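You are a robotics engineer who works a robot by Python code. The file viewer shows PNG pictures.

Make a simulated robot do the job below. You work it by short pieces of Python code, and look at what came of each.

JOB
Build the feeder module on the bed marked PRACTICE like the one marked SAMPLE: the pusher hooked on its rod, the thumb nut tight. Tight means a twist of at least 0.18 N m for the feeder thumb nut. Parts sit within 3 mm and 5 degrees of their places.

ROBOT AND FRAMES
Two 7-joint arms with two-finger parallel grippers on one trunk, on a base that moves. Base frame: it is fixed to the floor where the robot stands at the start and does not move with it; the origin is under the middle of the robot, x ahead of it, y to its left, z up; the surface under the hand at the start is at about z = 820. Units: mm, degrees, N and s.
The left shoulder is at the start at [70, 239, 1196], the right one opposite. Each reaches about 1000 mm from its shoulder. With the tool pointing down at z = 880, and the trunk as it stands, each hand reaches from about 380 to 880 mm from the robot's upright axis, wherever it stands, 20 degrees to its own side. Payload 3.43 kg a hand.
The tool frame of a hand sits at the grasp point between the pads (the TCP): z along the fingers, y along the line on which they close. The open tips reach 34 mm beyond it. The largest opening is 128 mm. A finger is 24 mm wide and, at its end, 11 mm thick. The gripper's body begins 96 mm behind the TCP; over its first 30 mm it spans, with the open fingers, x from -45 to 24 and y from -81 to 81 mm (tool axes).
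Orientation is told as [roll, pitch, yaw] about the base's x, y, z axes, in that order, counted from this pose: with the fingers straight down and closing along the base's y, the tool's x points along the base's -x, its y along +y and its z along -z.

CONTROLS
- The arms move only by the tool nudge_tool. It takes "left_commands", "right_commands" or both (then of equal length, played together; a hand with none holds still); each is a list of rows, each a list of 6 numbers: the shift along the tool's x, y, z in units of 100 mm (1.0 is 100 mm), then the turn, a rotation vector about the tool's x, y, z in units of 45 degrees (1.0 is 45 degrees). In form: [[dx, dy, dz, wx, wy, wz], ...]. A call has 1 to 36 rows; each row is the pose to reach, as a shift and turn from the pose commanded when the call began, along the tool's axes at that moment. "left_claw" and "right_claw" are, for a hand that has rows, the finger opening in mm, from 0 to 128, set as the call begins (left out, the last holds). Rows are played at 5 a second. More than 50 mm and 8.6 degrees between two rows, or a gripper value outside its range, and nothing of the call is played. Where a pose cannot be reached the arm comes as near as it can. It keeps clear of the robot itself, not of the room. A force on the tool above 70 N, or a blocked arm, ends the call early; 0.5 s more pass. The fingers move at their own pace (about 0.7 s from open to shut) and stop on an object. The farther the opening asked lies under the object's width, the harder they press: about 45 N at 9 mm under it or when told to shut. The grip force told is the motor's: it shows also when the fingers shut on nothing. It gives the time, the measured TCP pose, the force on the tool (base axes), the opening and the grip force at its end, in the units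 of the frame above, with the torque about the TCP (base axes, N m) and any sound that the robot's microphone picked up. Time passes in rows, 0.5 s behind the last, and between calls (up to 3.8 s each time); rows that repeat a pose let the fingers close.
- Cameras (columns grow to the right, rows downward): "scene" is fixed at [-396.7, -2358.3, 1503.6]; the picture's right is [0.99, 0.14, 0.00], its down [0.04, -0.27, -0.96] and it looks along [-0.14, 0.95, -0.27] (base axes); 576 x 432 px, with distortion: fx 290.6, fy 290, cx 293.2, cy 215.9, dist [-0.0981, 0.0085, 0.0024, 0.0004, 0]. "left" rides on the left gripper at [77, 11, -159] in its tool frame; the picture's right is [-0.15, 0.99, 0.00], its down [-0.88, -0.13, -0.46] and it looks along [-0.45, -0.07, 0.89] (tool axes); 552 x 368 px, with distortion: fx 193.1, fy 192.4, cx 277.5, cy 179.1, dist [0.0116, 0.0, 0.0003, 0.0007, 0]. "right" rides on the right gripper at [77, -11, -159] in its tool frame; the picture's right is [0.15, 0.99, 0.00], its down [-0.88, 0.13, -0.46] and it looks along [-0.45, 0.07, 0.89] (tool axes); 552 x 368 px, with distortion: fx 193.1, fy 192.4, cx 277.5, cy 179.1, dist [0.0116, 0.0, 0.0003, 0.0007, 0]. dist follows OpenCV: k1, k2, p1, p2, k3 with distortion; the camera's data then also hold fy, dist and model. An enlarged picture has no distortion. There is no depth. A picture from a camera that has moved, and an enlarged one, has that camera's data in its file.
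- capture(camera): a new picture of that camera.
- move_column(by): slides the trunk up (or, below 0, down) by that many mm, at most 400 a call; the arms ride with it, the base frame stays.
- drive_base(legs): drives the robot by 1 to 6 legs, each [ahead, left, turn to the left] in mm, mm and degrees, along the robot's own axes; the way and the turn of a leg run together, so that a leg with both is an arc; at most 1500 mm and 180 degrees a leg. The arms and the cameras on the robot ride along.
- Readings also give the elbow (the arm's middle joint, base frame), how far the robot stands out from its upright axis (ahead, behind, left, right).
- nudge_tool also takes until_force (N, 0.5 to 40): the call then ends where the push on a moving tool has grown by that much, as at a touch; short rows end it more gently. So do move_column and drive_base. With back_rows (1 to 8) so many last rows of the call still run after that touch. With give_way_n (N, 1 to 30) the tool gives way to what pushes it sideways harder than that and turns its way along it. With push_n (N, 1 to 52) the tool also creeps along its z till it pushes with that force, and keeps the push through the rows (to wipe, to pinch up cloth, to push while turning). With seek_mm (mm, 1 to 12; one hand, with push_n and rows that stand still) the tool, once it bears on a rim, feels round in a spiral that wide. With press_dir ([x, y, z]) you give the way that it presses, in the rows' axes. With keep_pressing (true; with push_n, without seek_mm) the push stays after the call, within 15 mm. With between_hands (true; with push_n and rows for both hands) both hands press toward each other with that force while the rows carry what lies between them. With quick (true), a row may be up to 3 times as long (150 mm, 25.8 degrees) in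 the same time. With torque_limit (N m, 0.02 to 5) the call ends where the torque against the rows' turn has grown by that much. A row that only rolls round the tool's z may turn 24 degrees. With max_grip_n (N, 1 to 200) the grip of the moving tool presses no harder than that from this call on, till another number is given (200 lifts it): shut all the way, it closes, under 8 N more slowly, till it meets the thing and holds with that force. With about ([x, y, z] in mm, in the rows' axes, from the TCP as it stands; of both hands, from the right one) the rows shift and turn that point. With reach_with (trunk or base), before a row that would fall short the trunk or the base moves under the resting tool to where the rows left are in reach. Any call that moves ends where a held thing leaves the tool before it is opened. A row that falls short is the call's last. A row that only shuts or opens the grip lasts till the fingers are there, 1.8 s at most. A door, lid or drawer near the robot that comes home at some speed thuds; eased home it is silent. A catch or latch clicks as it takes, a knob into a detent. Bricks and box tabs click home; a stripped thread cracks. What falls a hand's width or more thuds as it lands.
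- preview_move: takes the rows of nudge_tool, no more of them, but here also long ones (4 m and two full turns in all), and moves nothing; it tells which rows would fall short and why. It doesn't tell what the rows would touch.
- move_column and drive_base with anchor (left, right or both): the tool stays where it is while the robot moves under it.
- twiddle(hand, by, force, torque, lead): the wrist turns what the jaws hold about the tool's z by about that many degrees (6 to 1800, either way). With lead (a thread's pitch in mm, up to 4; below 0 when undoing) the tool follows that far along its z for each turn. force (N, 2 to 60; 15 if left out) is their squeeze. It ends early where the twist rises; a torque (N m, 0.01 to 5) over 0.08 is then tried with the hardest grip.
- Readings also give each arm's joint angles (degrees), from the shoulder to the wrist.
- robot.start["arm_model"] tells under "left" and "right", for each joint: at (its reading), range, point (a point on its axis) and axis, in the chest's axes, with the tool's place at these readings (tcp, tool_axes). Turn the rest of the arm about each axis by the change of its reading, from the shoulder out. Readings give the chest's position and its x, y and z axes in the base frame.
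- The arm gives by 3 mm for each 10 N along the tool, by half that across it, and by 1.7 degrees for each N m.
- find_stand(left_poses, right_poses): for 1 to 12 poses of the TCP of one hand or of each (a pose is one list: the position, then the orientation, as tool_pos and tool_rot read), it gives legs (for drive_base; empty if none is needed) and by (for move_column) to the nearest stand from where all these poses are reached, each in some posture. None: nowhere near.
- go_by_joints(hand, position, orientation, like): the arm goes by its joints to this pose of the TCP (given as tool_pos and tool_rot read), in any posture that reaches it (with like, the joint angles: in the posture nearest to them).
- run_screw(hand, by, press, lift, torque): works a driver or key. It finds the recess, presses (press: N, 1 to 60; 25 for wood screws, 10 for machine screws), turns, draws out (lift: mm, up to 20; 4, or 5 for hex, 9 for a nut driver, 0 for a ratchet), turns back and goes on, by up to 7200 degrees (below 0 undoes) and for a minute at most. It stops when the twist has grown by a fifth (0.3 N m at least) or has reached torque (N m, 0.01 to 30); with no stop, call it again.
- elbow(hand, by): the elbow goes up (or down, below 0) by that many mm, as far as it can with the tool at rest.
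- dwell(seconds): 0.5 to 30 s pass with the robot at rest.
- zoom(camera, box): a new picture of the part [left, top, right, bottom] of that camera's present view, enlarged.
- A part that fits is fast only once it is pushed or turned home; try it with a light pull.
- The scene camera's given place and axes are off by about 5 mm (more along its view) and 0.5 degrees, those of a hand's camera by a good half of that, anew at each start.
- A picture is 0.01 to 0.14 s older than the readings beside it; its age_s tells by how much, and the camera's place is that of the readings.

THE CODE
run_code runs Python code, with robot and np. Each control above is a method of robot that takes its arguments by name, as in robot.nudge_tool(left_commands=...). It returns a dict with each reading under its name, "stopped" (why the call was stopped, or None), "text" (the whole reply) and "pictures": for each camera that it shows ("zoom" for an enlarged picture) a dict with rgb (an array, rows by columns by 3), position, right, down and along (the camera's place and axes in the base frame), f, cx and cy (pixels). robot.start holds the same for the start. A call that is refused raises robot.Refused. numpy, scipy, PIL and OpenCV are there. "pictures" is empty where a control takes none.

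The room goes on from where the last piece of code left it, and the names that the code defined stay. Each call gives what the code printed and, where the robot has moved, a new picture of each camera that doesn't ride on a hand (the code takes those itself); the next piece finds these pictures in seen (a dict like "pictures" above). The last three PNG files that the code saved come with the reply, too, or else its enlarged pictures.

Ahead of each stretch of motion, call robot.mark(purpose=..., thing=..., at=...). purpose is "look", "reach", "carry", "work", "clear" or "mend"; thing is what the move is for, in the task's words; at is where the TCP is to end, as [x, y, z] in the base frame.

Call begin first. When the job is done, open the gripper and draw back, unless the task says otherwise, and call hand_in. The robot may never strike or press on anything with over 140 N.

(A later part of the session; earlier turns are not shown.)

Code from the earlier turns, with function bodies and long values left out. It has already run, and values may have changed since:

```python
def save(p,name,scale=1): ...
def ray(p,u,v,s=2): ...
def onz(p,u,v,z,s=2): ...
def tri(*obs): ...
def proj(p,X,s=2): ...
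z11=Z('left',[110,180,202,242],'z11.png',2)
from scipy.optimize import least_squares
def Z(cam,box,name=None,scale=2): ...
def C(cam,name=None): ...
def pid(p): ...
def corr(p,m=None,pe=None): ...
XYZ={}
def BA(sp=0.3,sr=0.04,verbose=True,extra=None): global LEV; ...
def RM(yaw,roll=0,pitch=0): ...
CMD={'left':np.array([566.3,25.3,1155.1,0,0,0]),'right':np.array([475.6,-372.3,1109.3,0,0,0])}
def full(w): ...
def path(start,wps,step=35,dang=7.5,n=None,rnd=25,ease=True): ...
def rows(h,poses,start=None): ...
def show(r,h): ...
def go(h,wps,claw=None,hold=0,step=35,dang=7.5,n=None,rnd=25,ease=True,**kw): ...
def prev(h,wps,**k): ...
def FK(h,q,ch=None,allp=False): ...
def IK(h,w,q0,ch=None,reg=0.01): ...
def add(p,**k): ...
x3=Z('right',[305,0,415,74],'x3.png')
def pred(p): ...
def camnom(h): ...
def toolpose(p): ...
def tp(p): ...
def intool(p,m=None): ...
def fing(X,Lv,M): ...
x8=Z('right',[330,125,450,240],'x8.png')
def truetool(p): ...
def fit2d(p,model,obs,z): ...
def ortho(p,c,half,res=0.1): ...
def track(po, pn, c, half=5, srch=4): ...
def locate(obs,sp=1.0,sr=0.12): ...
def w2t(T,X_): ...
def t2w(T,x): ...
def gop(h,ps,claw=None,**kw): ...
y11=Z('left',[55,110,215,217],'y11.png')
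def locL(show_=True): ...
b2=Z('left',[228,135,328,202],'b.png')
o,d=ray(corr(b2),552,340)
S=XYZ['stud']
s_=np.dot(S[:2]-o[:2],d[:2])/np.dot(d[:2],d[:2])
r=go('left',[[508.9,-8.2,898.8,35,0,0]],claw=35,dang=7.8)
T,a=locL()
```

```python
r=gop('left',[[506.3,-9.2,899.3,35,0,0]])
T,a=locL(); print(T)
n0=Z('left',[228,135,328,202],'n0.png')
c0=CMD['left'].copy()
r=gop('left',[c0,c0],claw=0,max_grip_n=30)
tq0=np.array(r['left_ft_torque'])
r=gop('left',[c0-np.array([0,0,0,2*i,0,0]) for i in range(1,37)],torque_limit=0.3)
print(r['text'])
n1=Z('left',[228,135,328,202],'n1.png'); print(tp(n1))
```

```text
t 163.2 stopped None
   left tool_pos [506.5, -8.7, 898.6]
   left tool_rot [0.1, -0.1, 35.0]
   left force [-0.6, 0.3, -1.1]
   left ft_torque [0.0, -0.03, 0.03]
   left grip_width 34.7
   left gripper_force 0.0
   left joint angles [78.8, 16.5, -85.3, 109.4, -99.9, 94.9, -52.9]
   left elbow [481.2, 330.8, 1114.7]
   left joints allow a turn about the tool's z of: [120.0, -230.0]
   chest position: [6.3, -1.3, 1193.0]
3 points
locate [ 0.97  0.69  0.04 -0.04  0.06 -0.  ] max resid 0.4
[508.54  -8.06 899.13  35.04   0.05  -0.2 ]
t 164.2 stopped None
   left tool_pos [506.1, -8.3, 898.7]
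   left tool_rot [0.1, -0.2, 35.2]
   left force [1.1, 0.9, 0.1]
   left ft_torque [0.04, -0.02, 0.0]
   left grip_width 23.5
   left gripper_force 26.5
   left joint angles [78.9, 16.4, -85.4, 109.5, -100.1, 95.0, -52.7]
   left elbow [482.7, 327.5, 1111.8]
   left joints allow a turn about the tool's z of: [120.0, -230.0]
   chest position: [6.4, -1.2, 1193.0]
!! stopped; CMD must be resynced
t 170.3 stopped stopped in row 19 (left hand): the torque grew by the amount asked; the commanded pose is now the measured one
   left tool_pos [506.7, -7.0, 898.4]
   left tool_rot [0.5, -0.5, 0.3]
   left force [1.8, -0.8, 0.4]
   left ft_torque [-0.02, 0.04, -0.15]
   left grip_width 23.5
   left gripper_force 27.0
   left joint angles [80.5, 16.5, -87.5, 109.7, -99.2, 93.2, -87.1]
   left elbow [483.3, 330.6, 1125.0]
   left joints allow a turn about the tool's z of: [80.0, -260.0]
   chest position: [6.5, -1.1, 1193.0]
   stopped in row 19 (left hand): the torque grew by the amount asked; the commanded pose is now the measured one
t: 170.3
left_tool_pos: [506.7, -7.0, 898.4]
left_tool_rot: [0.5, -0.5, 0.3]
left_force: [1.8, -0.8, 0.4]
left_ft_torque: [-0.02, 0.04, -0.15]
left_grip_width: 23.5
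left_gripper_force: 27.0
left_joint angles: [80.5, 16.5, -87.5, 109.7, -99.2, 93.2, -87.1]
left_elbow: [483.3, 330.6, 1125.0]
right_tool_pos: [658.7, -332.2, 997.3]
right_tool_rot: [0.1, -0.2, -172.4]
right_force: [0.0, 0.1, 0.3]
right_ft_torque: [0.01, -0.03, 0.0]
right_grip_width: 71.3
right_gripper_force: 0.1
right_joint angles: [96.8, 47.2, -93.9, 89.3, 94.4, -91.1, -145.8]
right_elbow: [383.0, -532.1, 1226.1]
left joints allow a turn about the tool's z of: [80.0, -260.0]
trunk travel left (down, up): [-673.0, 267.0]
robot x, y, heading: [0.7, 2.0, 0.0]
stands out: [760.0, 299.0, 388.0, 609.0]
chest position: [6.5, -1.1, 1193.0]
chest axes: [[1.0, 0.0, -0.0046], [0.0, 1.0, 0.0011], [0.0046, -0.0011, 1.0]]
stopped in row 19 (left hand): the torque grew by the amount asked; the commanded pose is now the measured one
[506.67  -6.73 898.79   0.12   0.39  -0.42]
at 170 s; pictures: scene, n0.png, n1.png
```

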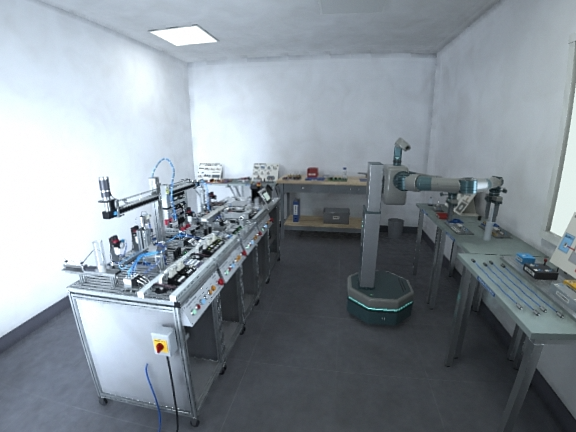

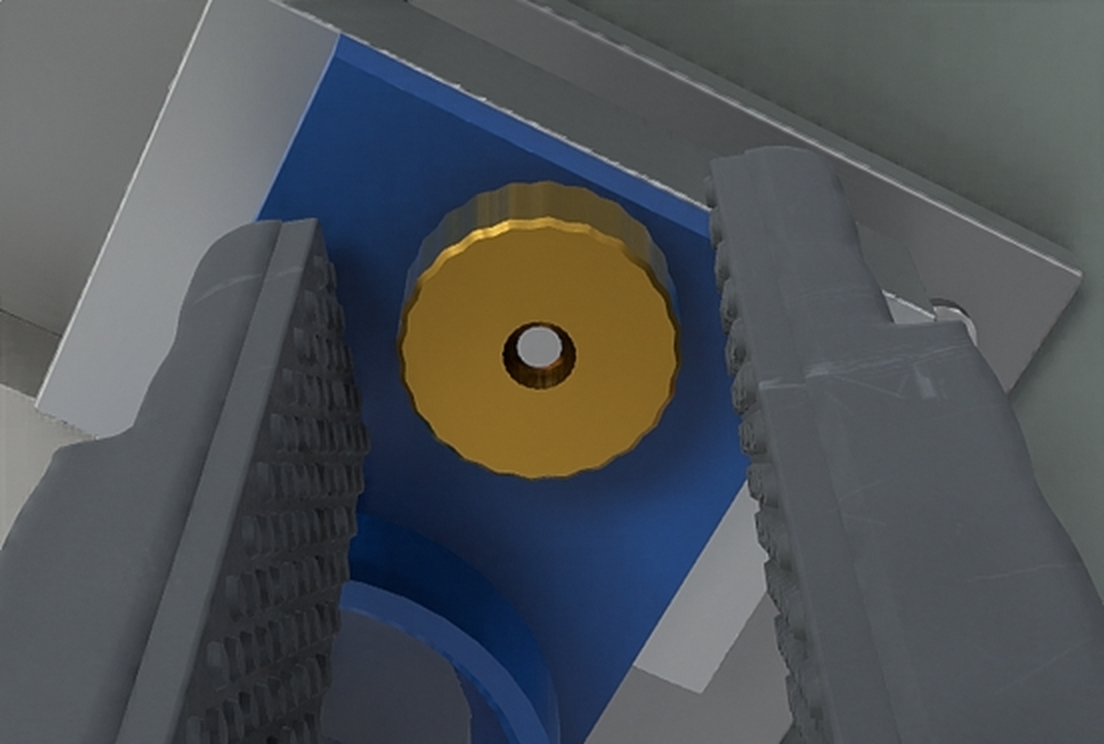

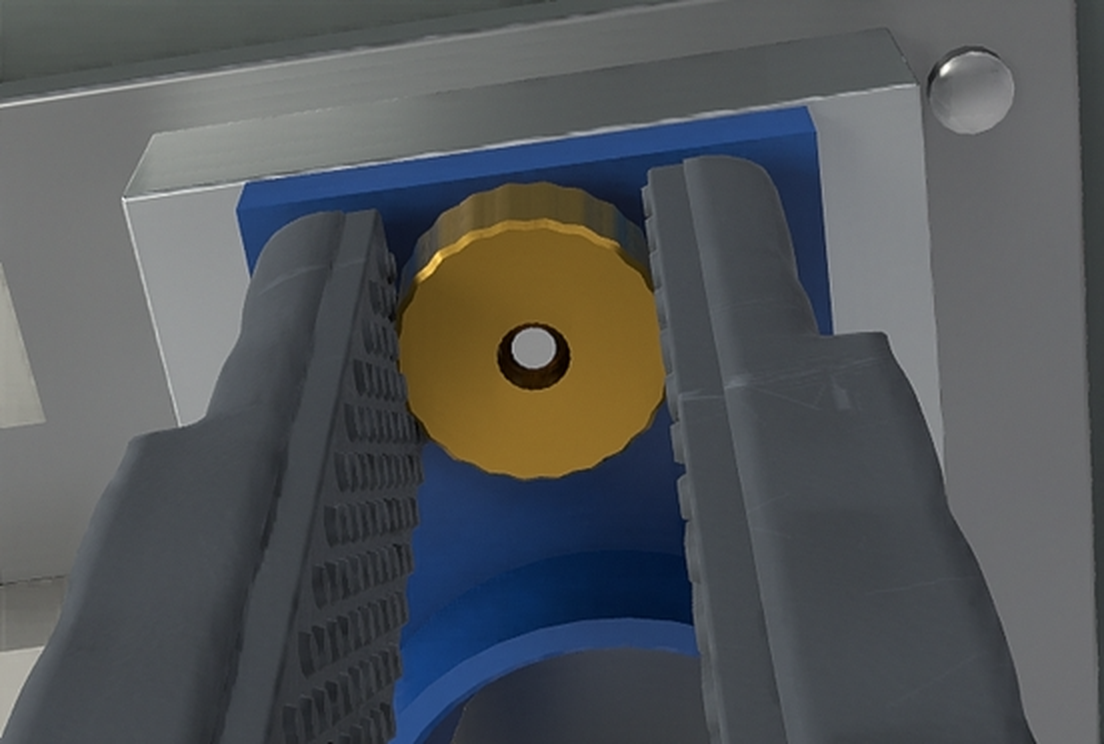

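```python
CMD['left']=np.array([507.8,-7.0,898.9,0.2,0.42,-0.45])
for i in range(4):
    c0=CMD['left'].copy(); dlt=1.6 if i==0 else 1.0
    rw=[[0,0,0,0,0,dlt/2/45]]+[[0,0,0,0,0,dlt/45]]*3
    r=robot.nudge_tool(left_commands=rw); CMD['left'][3]-=dlt
    print(r['t'],r['stopped'],r['left_tool_rot'],r['left_ft_torque'],r['left_force'],r['left_grip_width'],[l for l in r['text'].split('\n') if 'mean' in l or 'sound' in l or 'heard' in l])
    if r['left_ft_torque'][2]>=0.27: break
n2=Z('left',[228,135,328,202],'n2.png'); print(tp(n2))
```

```text
171.2 None [0.4, -0.2, -0.5] [0.18, -0.05, 0.25] [-0.1, -1.1, 0.1] 23.5 ['left_mean force: [0.41, 0.11, 0.02]', 'right_mean force: [-0.11, 0.11, -0.03]']
172.1 None [0.4, -0.3, -1.5] [-0.2, 0.12, 0.27] [-0.1, 0.5, 0.4] 23.5 ['left_mean force: [0.16, 0.18, 0.24]', 'right_mean force: [-0.01, -0.01, -0.08]']
[507.66  -7.81 898.28  -1.54   0.45  -0.42]
at 172 s; pictures: scene, n2.png
```

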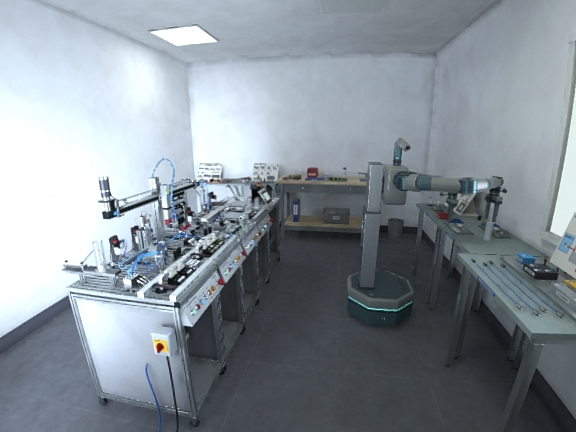

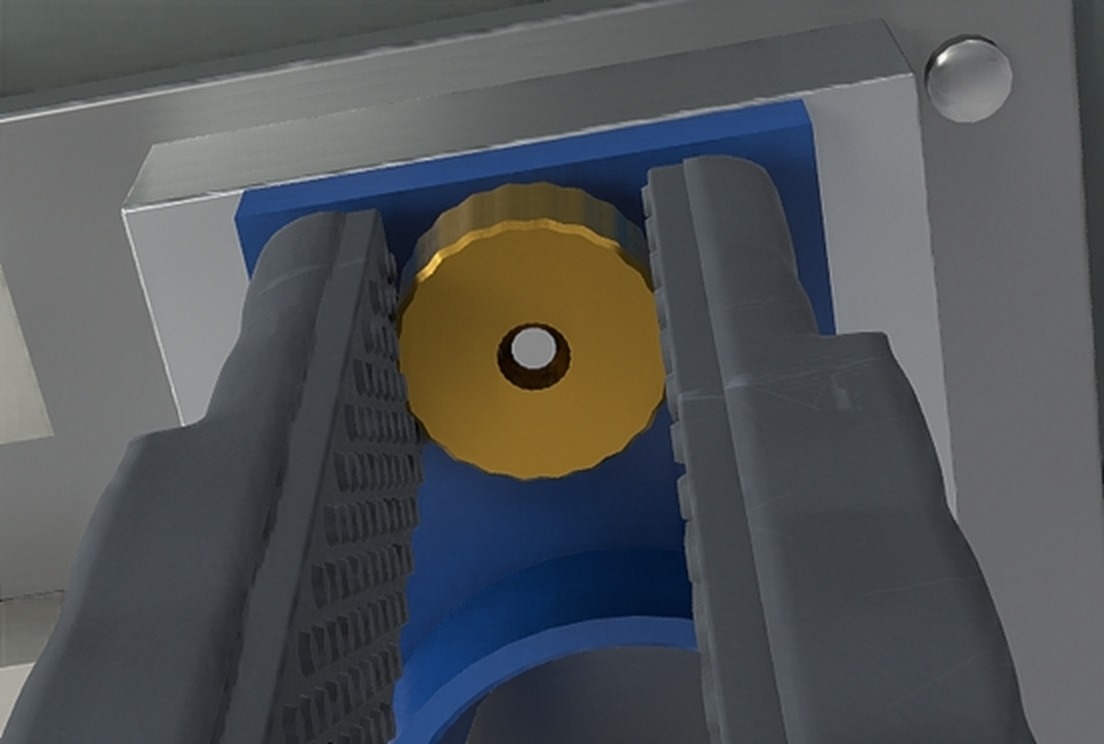

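```python
r=robot.nudge_tool(left_commands=[[0,0,0,0,0,d_/45] for d_ in (1.3,2.6,4,4)]); CMD['left'][3]-=4; show(r,'left')
robot.mark(purpose='clear',thing='thumb nut',at=[578,200,1000])
c0=CMD['left'].copy()
r=gop('left',[c0,c0,c0]+list(path(c0,[[507.8,-7,950,c0[3]],[578,200,1000,0]],step=30,rnd=25)),claw=50,max_grip_n=200)
y18=Z('left',[40,85,200,192],'y18.png'); pred(y18)
x24=Z('right',[200,90,360,197],'x24.png'); print(tp(x24))
x25=Z('right',[20,110,180,217],'x25.png'); pred(x25)
```

```text
t 173.1 stopped None
   left tool_pos [506.7, -6.9, 898.4]
   left tool_rot [0.4, -0.4, -5.1]
   left force [2.2, 1.1, 0.8]
   left ft_torque [-0.12, -0.02, 0.38]
   left grip_width 23.5
   left gripper_force 26.3
   left joint angles [80.8, 16.5, -87.8, 109.8, -99.1, 93.0, -92.3]
   left elbow [483.9, 328.9, 1126.2]
   left joints allow a turn about the tool's z of: [80.0, -270.0]
   chest position: [5.8, -2.1, 1192.6]
t 177.4 stopped None
   left tool_pos [576.7, 200.5, 1000.4]
   left tool_rot [0.3, 0.3, 0.1]
   left force [0.6, -0.2, -0.1]
   left ft_torque [0.0, 0.01, 0.01]
   left grip_width 50.3
   left gripper_force 0.0
   left joint angles [87.8, 40.7, -79.6, 108.3, -88.8, 99.2, -112.3]
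   left elbow [416.4, 494.8, 1186.9]
   left joints allow a turn about the tool's z of: [60.0, -280.0]
   chest position: [4.3, -0.1, 1193.4]
{'A1': (429, 149), 'A2': (783, 91), 'A3': (877, 332), 'A4': (549, 382), 'B1': (626, 532), 'B2': (940, 488), 'B3': (981, 591), 'B4': (677, 632), 'P4': (103, 704), 'P2': (910, 42), 'Lb2': (429, 169), 'Lb3': (492, 291), 'stud': (549, 193), 'pin': (778, 605), 'head': (393, 476), 'P3': (1095, 569), 'q1': (551, 408), 'q4': (630, 562), 'c1': (160, 470), 'c2': (206, 464), 'c3': (266, 556), 'c4': (221, 562), 'port': (173, 529), 'q2': (160, 472), 'q3': (254, 613), 'q5': (320, 607), 'q6': (225, 457), 'qs1': (264, 572), 'qs2': (294, 566), 'qs3': (251, 501), 'qs4': (221, 505), 'qn1': (219, 560), 'qn2': (252, 554), 'qn3': (231, 522), 'qn4': (198, 528), 'g1': (854, 662), 'g2': (618, 694), 'gp': (717, 642), 'gs': (495, 198), 'g4': (603, 109), 'g3': (323, 155)}
[ 660.65 -333.1   998.63 -172.34    0.14   -0.22]
{'A1': (551, 474), 'A2': (211, 396), 'A3': (162, 207), 'A4': (525, 295), 'B1': (504, 148), 'B2': (119, 49), 'B4': (487, 31), 'P2': (216, 365), 'Lb2': (689, 446), 'Lb3': (681, 356), 'stud': (283, 437), 'pin': (228, 30), 'head': (808, 276), 'q1': (331, 306), 'q4': (298, 153), 'c1': (960, 378), 'c2': (912, 366), 'c3': (911, 278), 'c4': (962, 291), 'port': (913, 344), 'q2': (760, 404), 'q3': (751, 269), 'q5': (675, 247), 'q6': (688, 391), 'qs1': (714, 297), 'qs2': (679, 289), 'qs3': (685, 352), 'qs4': (719, 360), 'qn1': (754, 323), 'qn2': (716, 315), 'qn3': (718, 345), 'qn4': (756, 354), 'g2': (265, 48), 'gp': (120, 53), 'gs': (229, 466), 'g4': (106, 480), 'g3': (372, 538)}
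at 177 s; pictures: scene, y18.png, x24.png, x25.png
```

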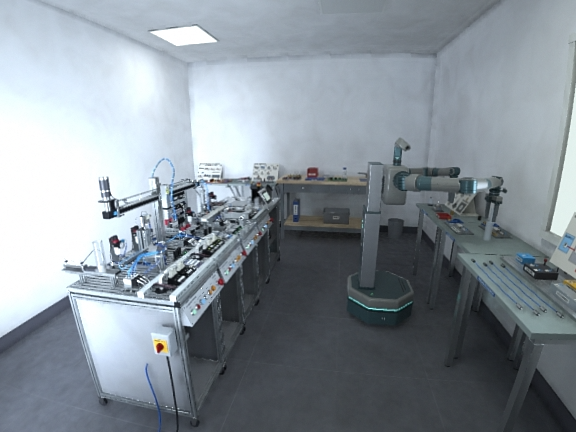

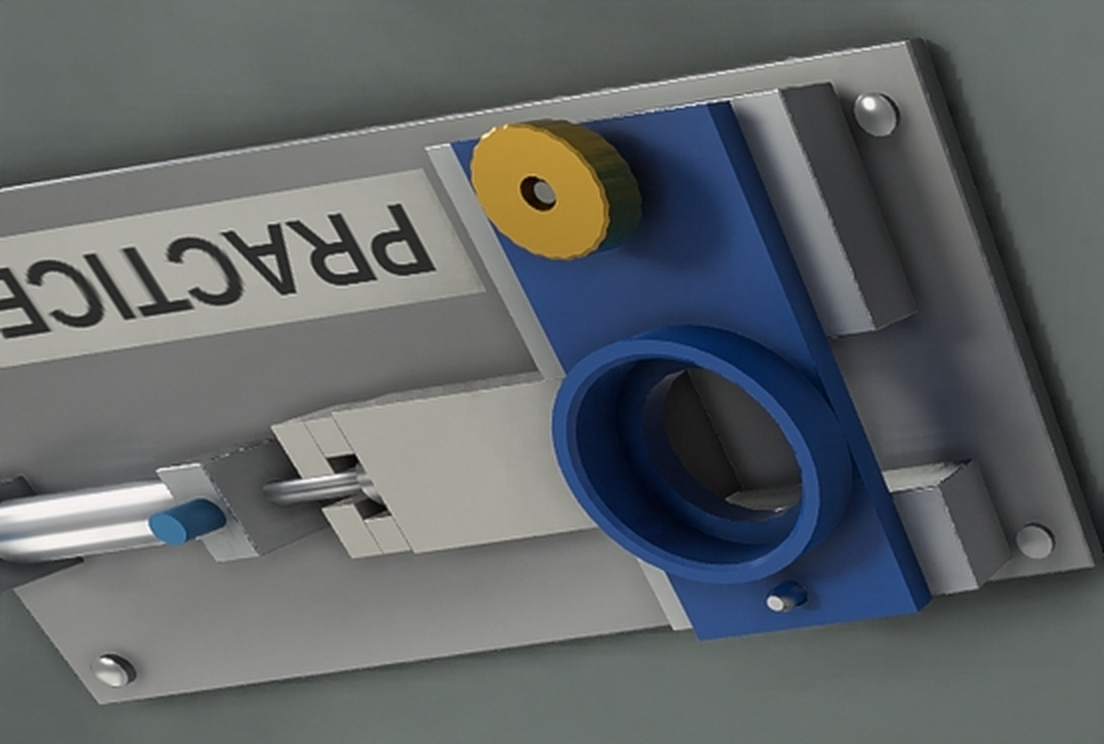

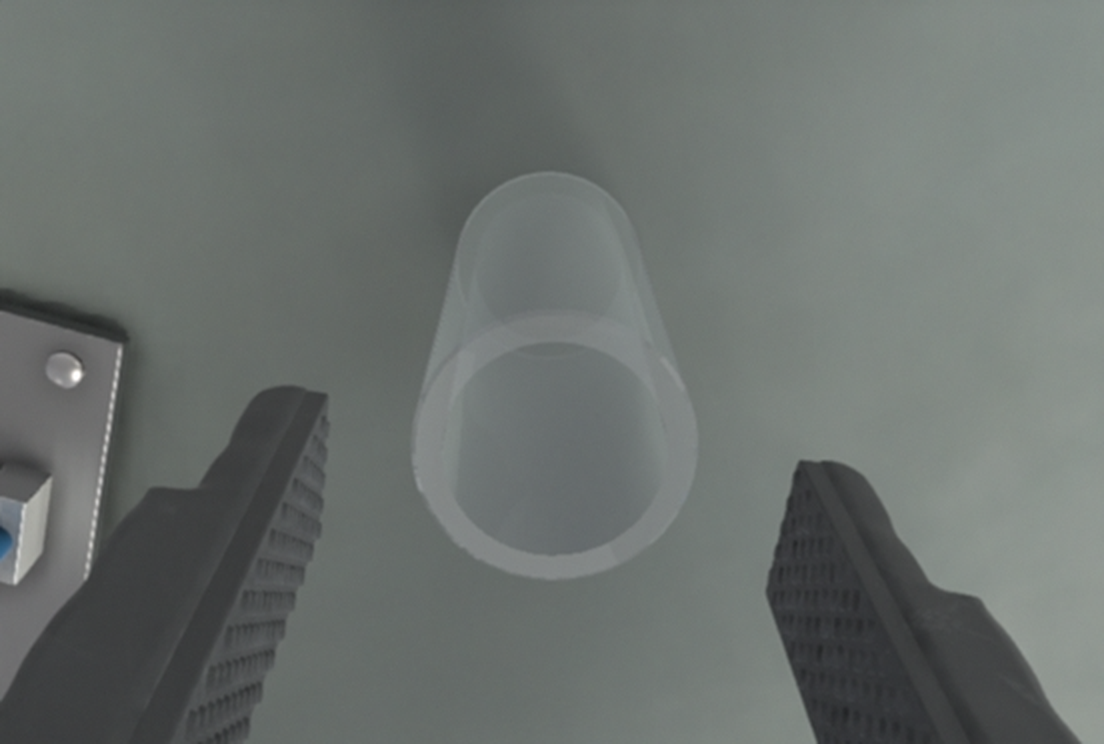

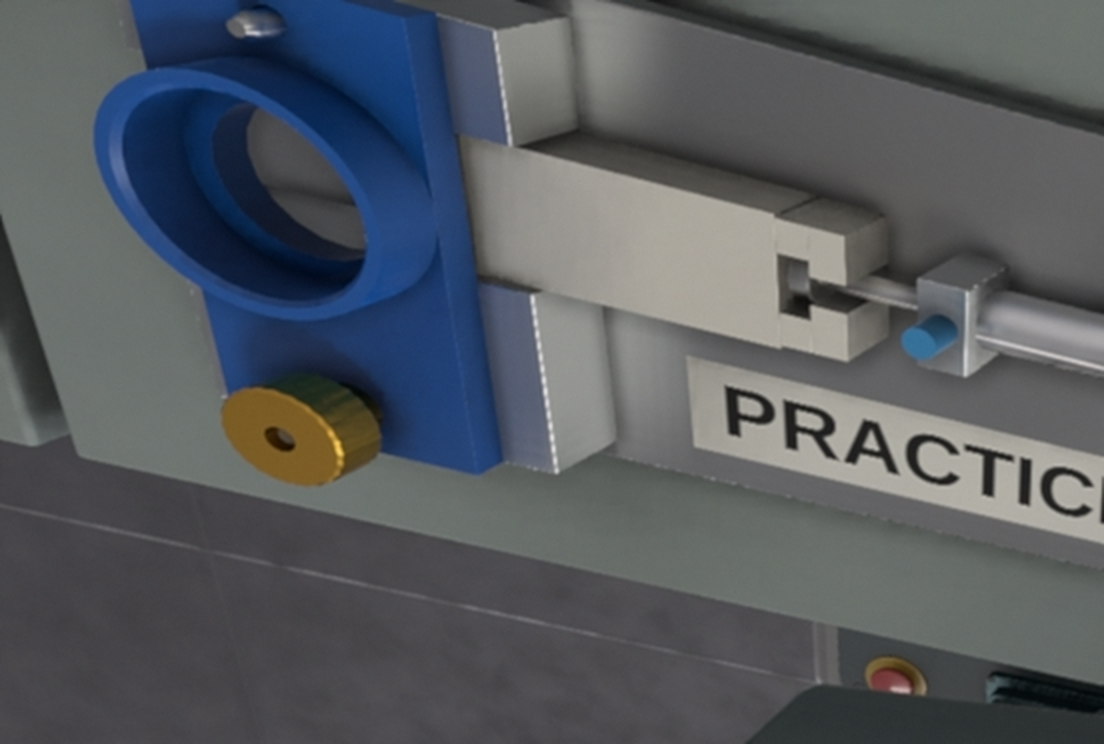

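```python
from scipy.ndimage import map_coordinates, gaussian_filter
TL=locate([(y18,XYZ[k],uv) for k,uv in dict(A1=(426,148),A2=(780,89),A3=(875,331),B2=(939,487),B3=(979,589),B4=(675,631),P4=(101,704),Lb2=(426,168),Lb3=(489,290),pin=(776,604),port=(170,529),stud=(545,191)).items()]); print(TL)
TR=locate([(x25,XYZ[k],uv) for k,uv in dict(A1=(557,472),A4=(532,293),B1=(511,146),B4=(495,28),B2=(130,48),Lb2=(695,446),Lb3=(687,356),pin=(235,25),port=(919,342)).items()]); print(TR,CMD['right'])
def edgepts(p,c,R,w=1.0,n=120):
    im=gaussian_filter(p['rgb'].astype(float),(0.7,0.7,0)); out=[]; rr=np.arange(-w,w+1e-6,0.05)
    for t in np.linspace(0,2*np.pi,n,endpoint=False):
        P=np.array(c)+np.outer(R+rr,[np.cos(t),np.sin(t),0]); uv=proj(p,P,s=1)
        if uv.min()<2 or uv[:,0].max()>im.shape[1]-3 or uv[:,1].max()>im.shape[0]-3: continue
        v=np.stack([map_coordinates(im[...,k],[uv[:,1],uv[:,0]],order=3) for k in range(3)],1)
        g=np.linalg.norm(np.gradient(v,axis=0),axis=1); i=g.argmax()
        if 1<i<len(rr)-2: out.append(uv[i])
    return np.array(out)
def fitcirc(ps,c,R,fixz=False,ws=(2,1,0.7)):
    x=np.array([*c,R],float)
    for w in ws:
        E=[(p,np.array([ray(p,*u,s=1)[1] for u in edgepts(p,x[:3],x[3],w,n=60)])) for p in ps]
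        def f(y):
            r=[]
            for p,D in E:
                o=np.array(p['position']); P=o+D*((y[2]-o[2])/D[:,2])[:,None]; r.append(np.linalg.norm(P[:,:2]-y[:2],axis=1)-y[3])
            return np.concatenate(r+[[(y[2]-c[2])*(100 if fixz else 0.001)]])
        s=least_squares(f,x,loss='cauchy',f_scale=0.2); x=s.x
    return x,np.median(np.abs(s.fun)).round(2)
tc,_=tri((corr(x24),556,450),(corr(x8),654,493),(corr(z11),122,216)); print(tc,_)
print('tube inner',fitcirc([corr(x24),corr(x8),corr(x3),corr(z11)],tc,18.5))
rc,_=tri((corr(y18),688,463),(corr(x25),241,197)); print(rc,_)
print('ring outer',fitcirc([corr(y18),corr(x25)],[566.4,-7.5,871.4],28,ws=(1.5,1,0.7)))
print('ring inner',fitcirc([corr(y18),corr(x25)],[566.4,-7.5,870.4],23.6,ws=(1.2,0.8,0.6)))
```

```text
locate [ 0.18  0.12  0.35 -0.05  0.    0.06] max resid 0.9
[577.98 199.65 998.73   0.16   0.06   0.3 ]
locate [-0.75  0.74  0.49  0.08 -0.12 -0.05] max resid 1.8
[ 659.71 -332.2   998.41 -172.35    0.     -0.16] [ 661.5 -329.5 1000.   188.     0.     0. ]
[ 663.75 -330.95  954.64] [0.4, 0.46, 0.4]
tube inner (array([ 663.73, -331.14,  955.16,   18.33]), np.float64(0.14))
[566.63  -6.98 870.94] [0.45, 0.45]
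ring outer (array([566.8 ,  -7.26, 871.63,  27.91]), np.float64(0.05))
ring inner (array([566.79,  -7.24, 870.48,  23.7 ]), np.float64(0.06))
at 177 s; pictures: none, as the robot has not moved
```

```python
RING=np.array([566.8,-7.25,871.6])
robot.mark(purpose='reach',thing='clear magazine tube of the feeder module',at=[663.7,-331.1,925])
r=go('right',[[665.2,-329.3,926,188]],step=20)
t0=Z('right',[200,150,360,257],'t0.png'); print(tp(t0))
if not r['stopped'] and np.linalg.norm(r['right_force'])<3:
    r=go('right',[CMD['right']],claw=0,n=1,hold=1,max_grip_n=35)
    t1=Z('right',[200,150,360,257],'t1.png'); print(tp(t1))
    pr6=C('right','r.png')
```

```text
t 179.1 stopped None
   right tool_pos [664.7, -331.6, 923.7]
   right tool_rot [0.2, -0.2, -172.5]
   right force [0.9, 0.2, -0.1]
   right ft_torque [0.01, -0.02, 0.02]
   right grip_width 71.3
   right gripper_force 0.1
   right joint angles [90.1, 46.8, -94.7, 88.5, 90.0, -85.4, -145.9]
   right elbow [387.3, -531.5, 1193.1]
   right joints allow a turn about the tool's z of: [310.0, -20.0]
   chest position: [4.3, -0.1, 1193.4]
[ 664.98 -330.09  925.71 -172.39    0.16   -0.2 ]
t 180.6 stopped None
   right tool_pos [664.8, -331.3, 924.0]
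   right tool_rot [0.0, -0.3, -172.4]
   right force [-0.3, -0.4, -0.5]
   right ft_torque [-0.01, -0.01, -0.02]
   right grip_width 46.3
   right gripper_force 31.0
   right joint angles [90.1, 46.7, -94.6, 88.3, 90.1, -85.5, -146.0]
   right elbow [389.3, -527.2, 1191.2]
   right joints allow a turn about the tool's z of: [310.0, -20.0]
   chest position: [4.3, -0.1, 1193.4]
[ 663.12 -330.88  925.84 -172.37    0.02   -0.32]
at 181 s; pictures: scene, t0.png, t1.png, r.png
```

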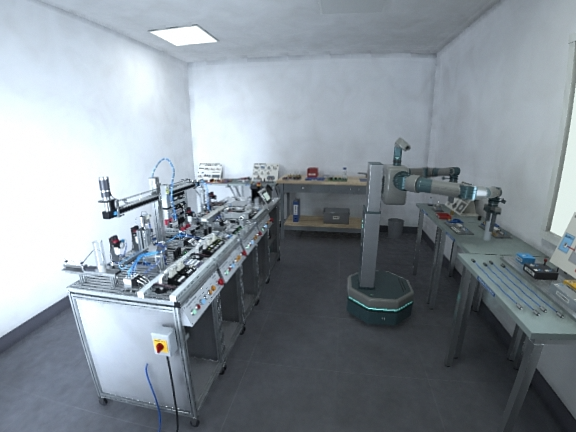

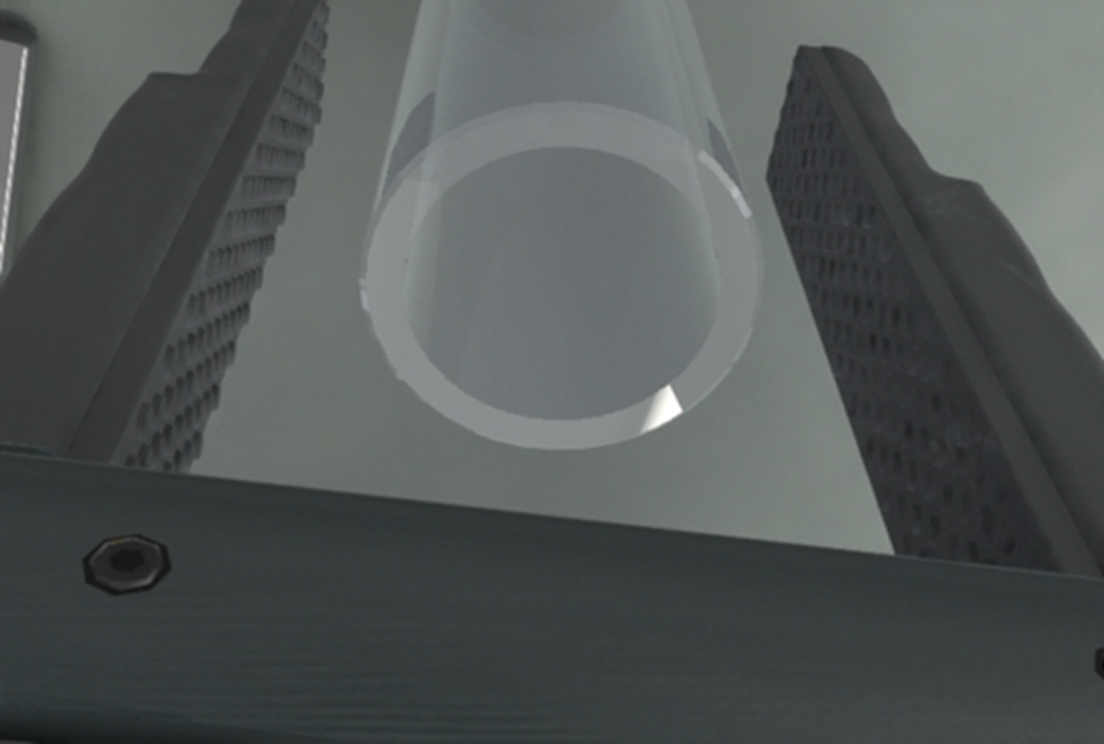

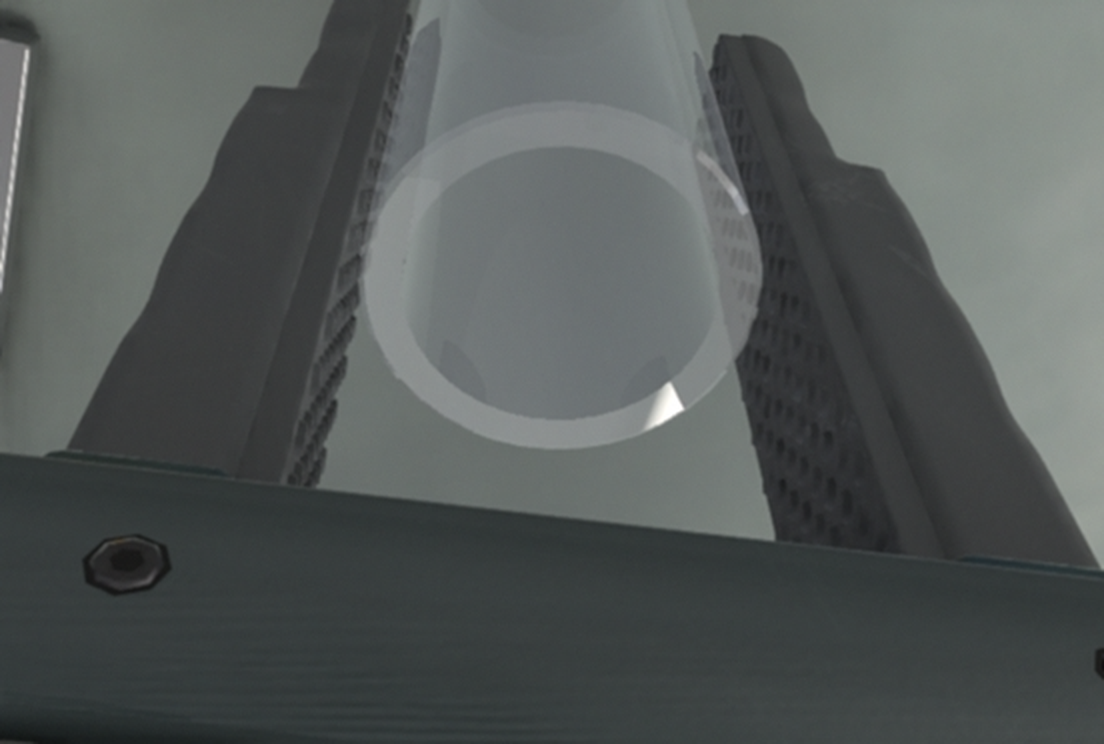

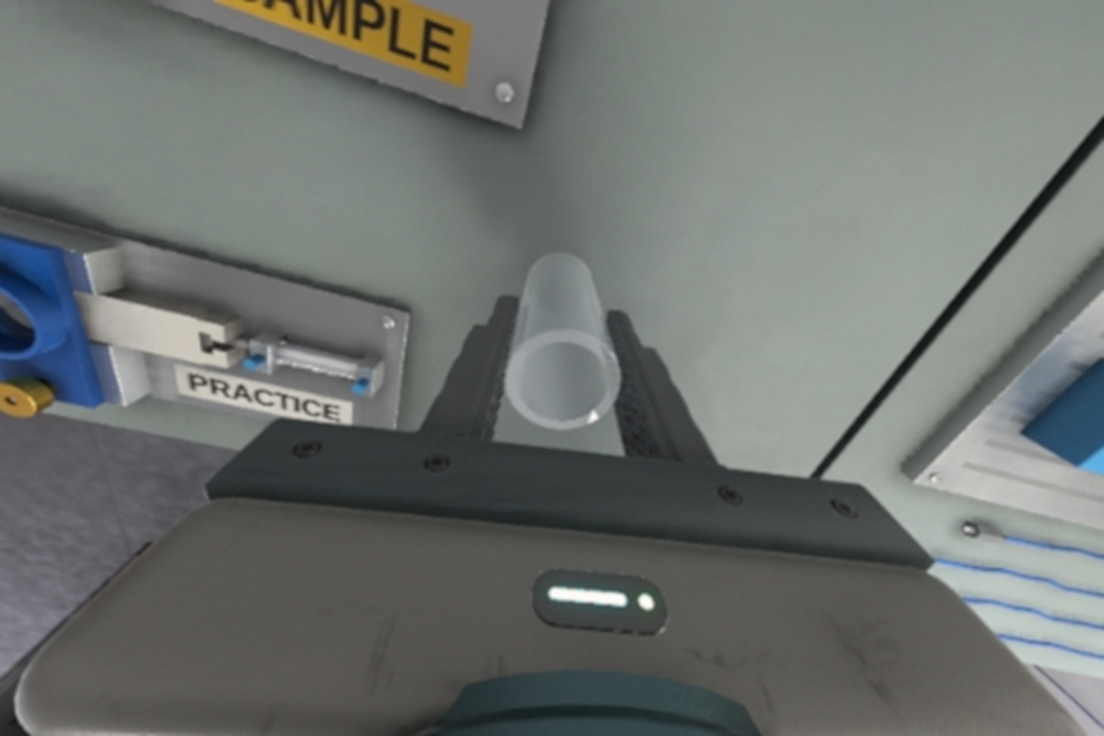

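```python
t2=Z('right',[232,118,328,182],'t2.png')
robot.mark(purpose='carry',thing='clear magazine tube of the feeder module',at=[566.8,-7.25,962])
r=go('right',[[665.2,-329.3,998,188],[566.6,-6.6,1002,188],[566.6,-6.6,981.5,188]],step=25,rnd=25)
t3=Z('right',[232,118,328,182],'t3.png'); print(tp(t3))
t4=Z('right',[200,100,400,234],'t4.png'); pred(t4)
y19=Z('left',[40,85,200,192],'y19.png')
```

```text
t 185.6 stopped None
   right tool_pos [567.2, -8.4, 979.3]
   right tool_rot [0.0, -0.3, -172.4]
   right force [-0.2, 0.2, -0.9]
   right ft_torque [-0.02, 0.02, 0.01]
   right grip_width 46.3
   right gripper_force 31.2
   right joint angles [95.0, 17.8, -93.1, 100.5, 94.5, -87.7, -105.1]
   right elbow [487.7, -341.1, 1227.3]
   right joints allow a turn about the tool's z of: [280.0, -60.0]
   chest position: [4.7, 0.3, 1193.6]
[ 567.58   -8.42  979.61 -172.27   -0.02   -0.38]
{'A1': (497, 460), 'A2': (245, 394), 'A3': (283, 236), 'A4': (550, 311), 'B1': (595, 188), 'B2': (313, 104), 'B4': (631, 90), 'P1': (989, 575), 'P2': (191, 367), 'Lb1': (912, 529), 'Lb2': (555, 434), 'Lb3': (584, 360), 'Lb4': (952, 461), 'stud': (380, 431), 'pin': (479, 89), 'head': (755, 295), 'q1': (490, 322), 'q4': (534, 194), 'c1': (881, 380), 'c2': (845, 370), 'c3': (882, 297), 'c4': (919, 309), 'port': (895, 353), 'q2': (807, 405), 'q3': (863, 292), 'q5': (809, 273), 'q6': (752, 393), 'qs1': (819, 315), 'qs2': (793, 308), 'qs3': (768, 361), 'qs4': (793, 368), 'qn1': (840, 337), 'qn2': (812, 330), 'qn3': (799, 355), 'qn4': (828, 362), 'g1': (377, 34), 'g2': (611, 106), 'gp': (484, 110), 'gs': (378, 456), 'g4': (268, 467), 'g3': (463, 516)}
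at 186 s; pictures: scene, t3.png, t4.png, y19.png
```

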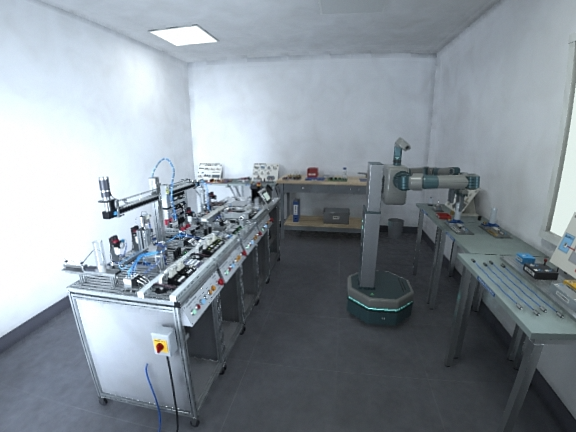

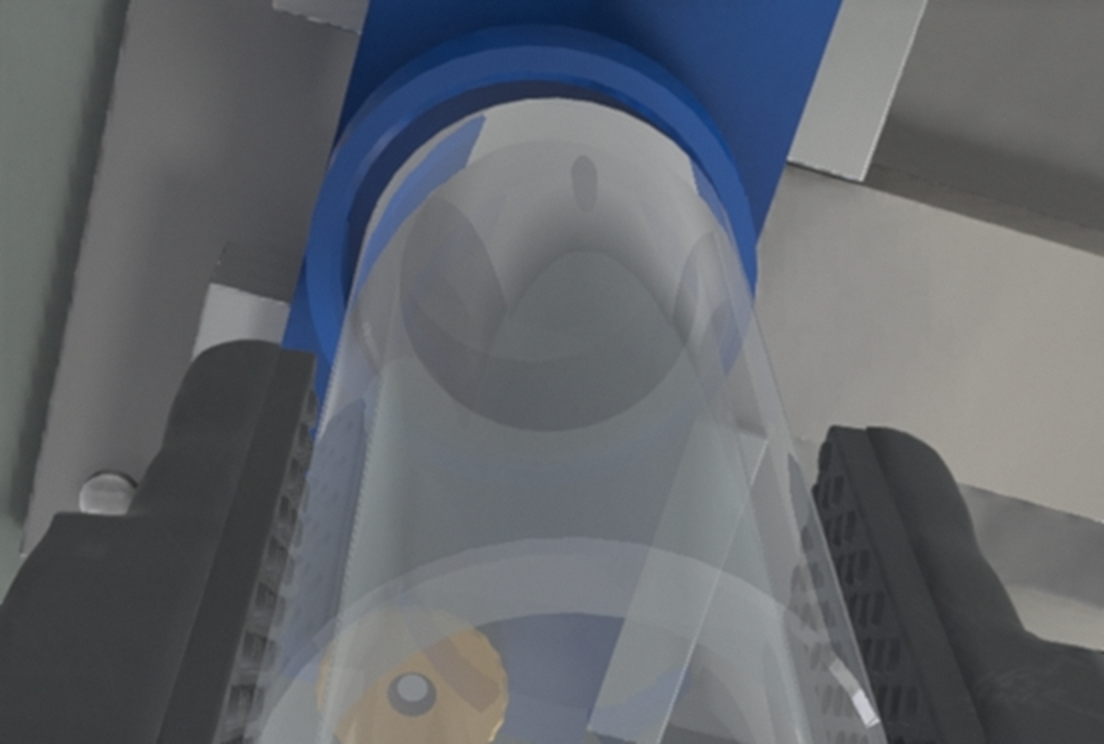

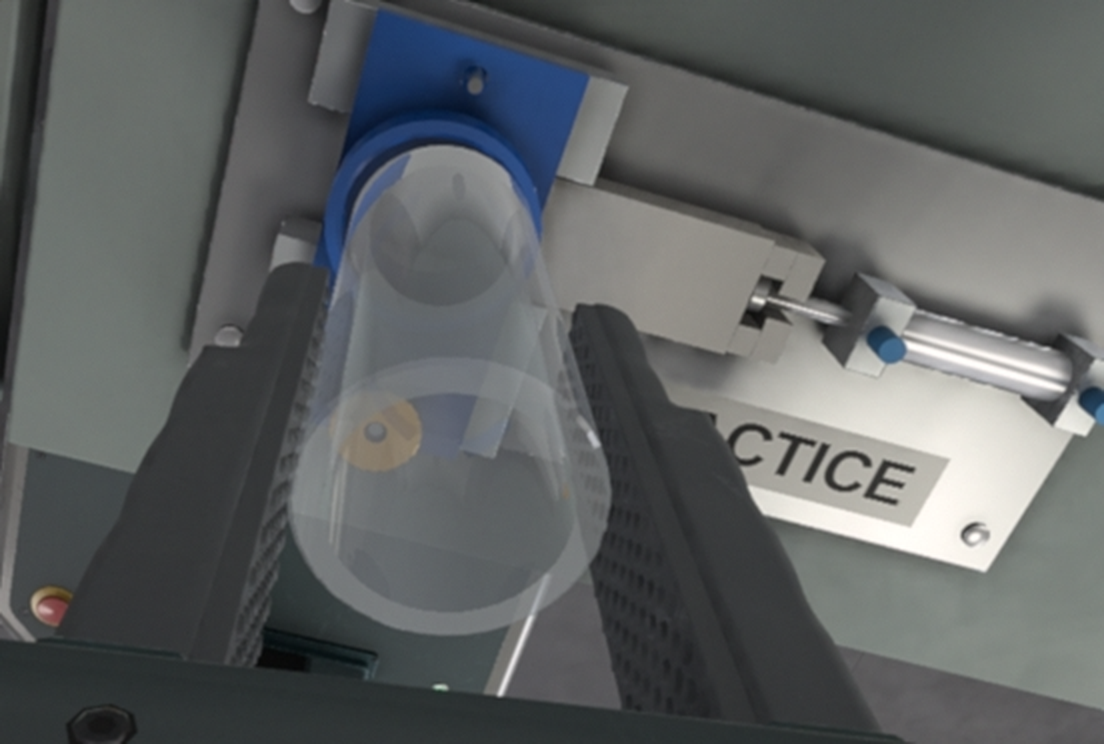

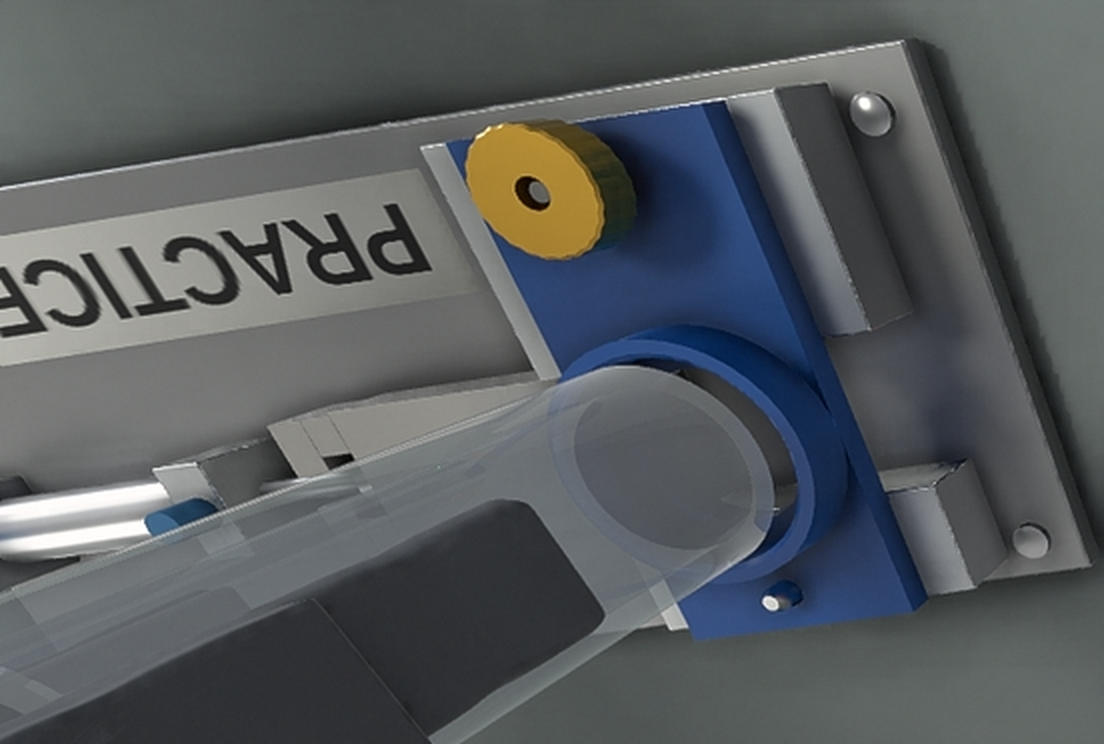

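```python
obs=[]
for k in ('A1','A2','A3','B2','B3','pin','stud','Lb2','Lb3'):
    uv,mx=track(corr(y18),corr(y19),XYZ[k],half=4)
    if mx>0.9: obs.append((y19,XYZ[k],uv))
print(len(obs),locate(obs))
TR=locate([(t4,XYZ[k],uv) for k,uv in dict(B1=(593,185),B2=(309,102),B4=(629,86),P1=(985,572),Lb1=(910,526),Lb4=(950,458),pin=(475,86),port=(891,349)).items()]+[(t3,XYZ[k],uv) for k,uv in dict(B1=(864,181),A3=(210,282),stud=(412.5,688),B2=(273,9)).items()]); print(TR,CMD['right'])
E=[(corr(y19),[(620,365),(680,377),(730,409),(762,452),(774,497),(763,543)],23.3,0.3),(corr(y19),[(573,445),(600,396),(640,387),(700,410),(745,465),(750,503),(725,541),(685,549),(630,530),(588,488)],18.33,0),
   (corr(t3),[(553,97),(483,113),(420,156),(375,215),(620,110),(688,157),(727,217)],23.3,0.3),(corr(t3),[(545,431),(470,407),(420,350),(620,411),(675,357)],18.33,0)]
def f(y):
    return np.concatenate([[np.linalg.norm(onz(p,*u,y[2]+dz)[:2]-y[:2])-(y[3] if R>20 else y[4]) for u in U] for p,U,R,dz in E])
s=least_squares(f,[567,-8,875,23.3,18.3]); print(s.x,np.abs(s.fun).max()); tb=s.x[:3]
print('auto',fitcirc([corr(y19),corr(t3)],tb,s.x[3],ws=(0.8,0.6)),fitcirc([corr(y19),corr(t3)],tb,s.x[4],ws=(0.8,0.6)))
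print('ring',fitcirc([corr(y19),corr(t3)],RING,27.9,ws=(0.8,0.6)))
print('top',fitcirc([corr(t4)],tb+[0,0,134.7],18.33,fixz=True,ws=(1.5,1,0.6)))
print('offset',RING-tb)
```

```text
locate [-0.62  0.52 -0.49 -0.01 -0.06  0.  ] max resid 0.6
7 [577.74 200.71 998.41   0.22   0.01   0.2 ]
locate [ 0.2  -0.06  0.64 -0.08  0.12  0.13] max resid 2.0
[ 567.27   -9.11  979.14 -172.33    0.16   -0.44] [566.6  -6.6 981.5 188.    0.    0. ]
[566.59  -9.75 874.04  23.31  18.23] 0.4671780809519497
auto (array([566.62,  -9.47, 875.  ,  23.45]), np.float64(0.1)) (array([566.57,  -9.49, 874.23,  18.37]), np.float64(0.05))
ring (array([566.83,  -7.21, 871.54,  27.94]), np.float64(0.08))
top (array([ 567.49,   -8.89, 1008.74,   18.3 ]), np.float64(0.04))
offset [ 0.21  2.5  -2.44]
at 186 s; pictures: none, as the robot has not moved
```

```python
TB=w2t(TR,np.array([566.6,-9.5,874.2]))
def locR():
    a=Z('right',[200,90,400,224]); obs=[]
    for k in ('B1','B2','B4','Lb1','Lb4','pin','port'):
        u=proj(corr(a),XYZ[k])[0]
        if not(30<u[0]<1074 and 30<u[1]<714): continue
        uv,mx=track(corr(t4),corr(a),XYZ[k],half=5)
        if mx>0.9: obs.append((a,XYZ[k],uv))
    print(len(obs),'points'); return locate(obs),a
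r=gop('right',[[566.8,-4.35,z_,188,0,0] for z_ in (981.3,980.5,979,977,974.5,972,969.5,967,965,963.5)],until_force=10)
T,a=locR(); save(a,'a.png',2); print(T,'tube foot',t2w(T,TB))
y20=Z('left',[40,85,200,192],'y20.png')
```

```text
t 188.0 stopped None
   right tool_pos [566.8, -5.8, 960.8]
   right tool_rot [0.3, -0.4, -172.4]
   right force [0.4, -1.3, 0.1]
   right ft_torque [-0.13, 0.06, 0.02]
   right grip_width 46.3
   right gripper_force 30.9
   right joint angles [93.7, 17.2, -93.8, 100.0, 93.0, -87.0, -105.0]
   right elbow [487.5, -334.7, 1217.0]
   right joints allow a turn about the tool's z of: [280.0, -60.0]
   chest position: [4.6, 0.1, 1193.6]
7 points
locate [-1.39  0.87 -0.89 -0.09 -0.01 -0.04] max resid 0.4
[ 567.79   -6.44  963.25 -172.34    0.2    -0.53] tube foot [566.98  -6.93 858.31]
at 188 s; pictures: scene, a.png, y20.png
```

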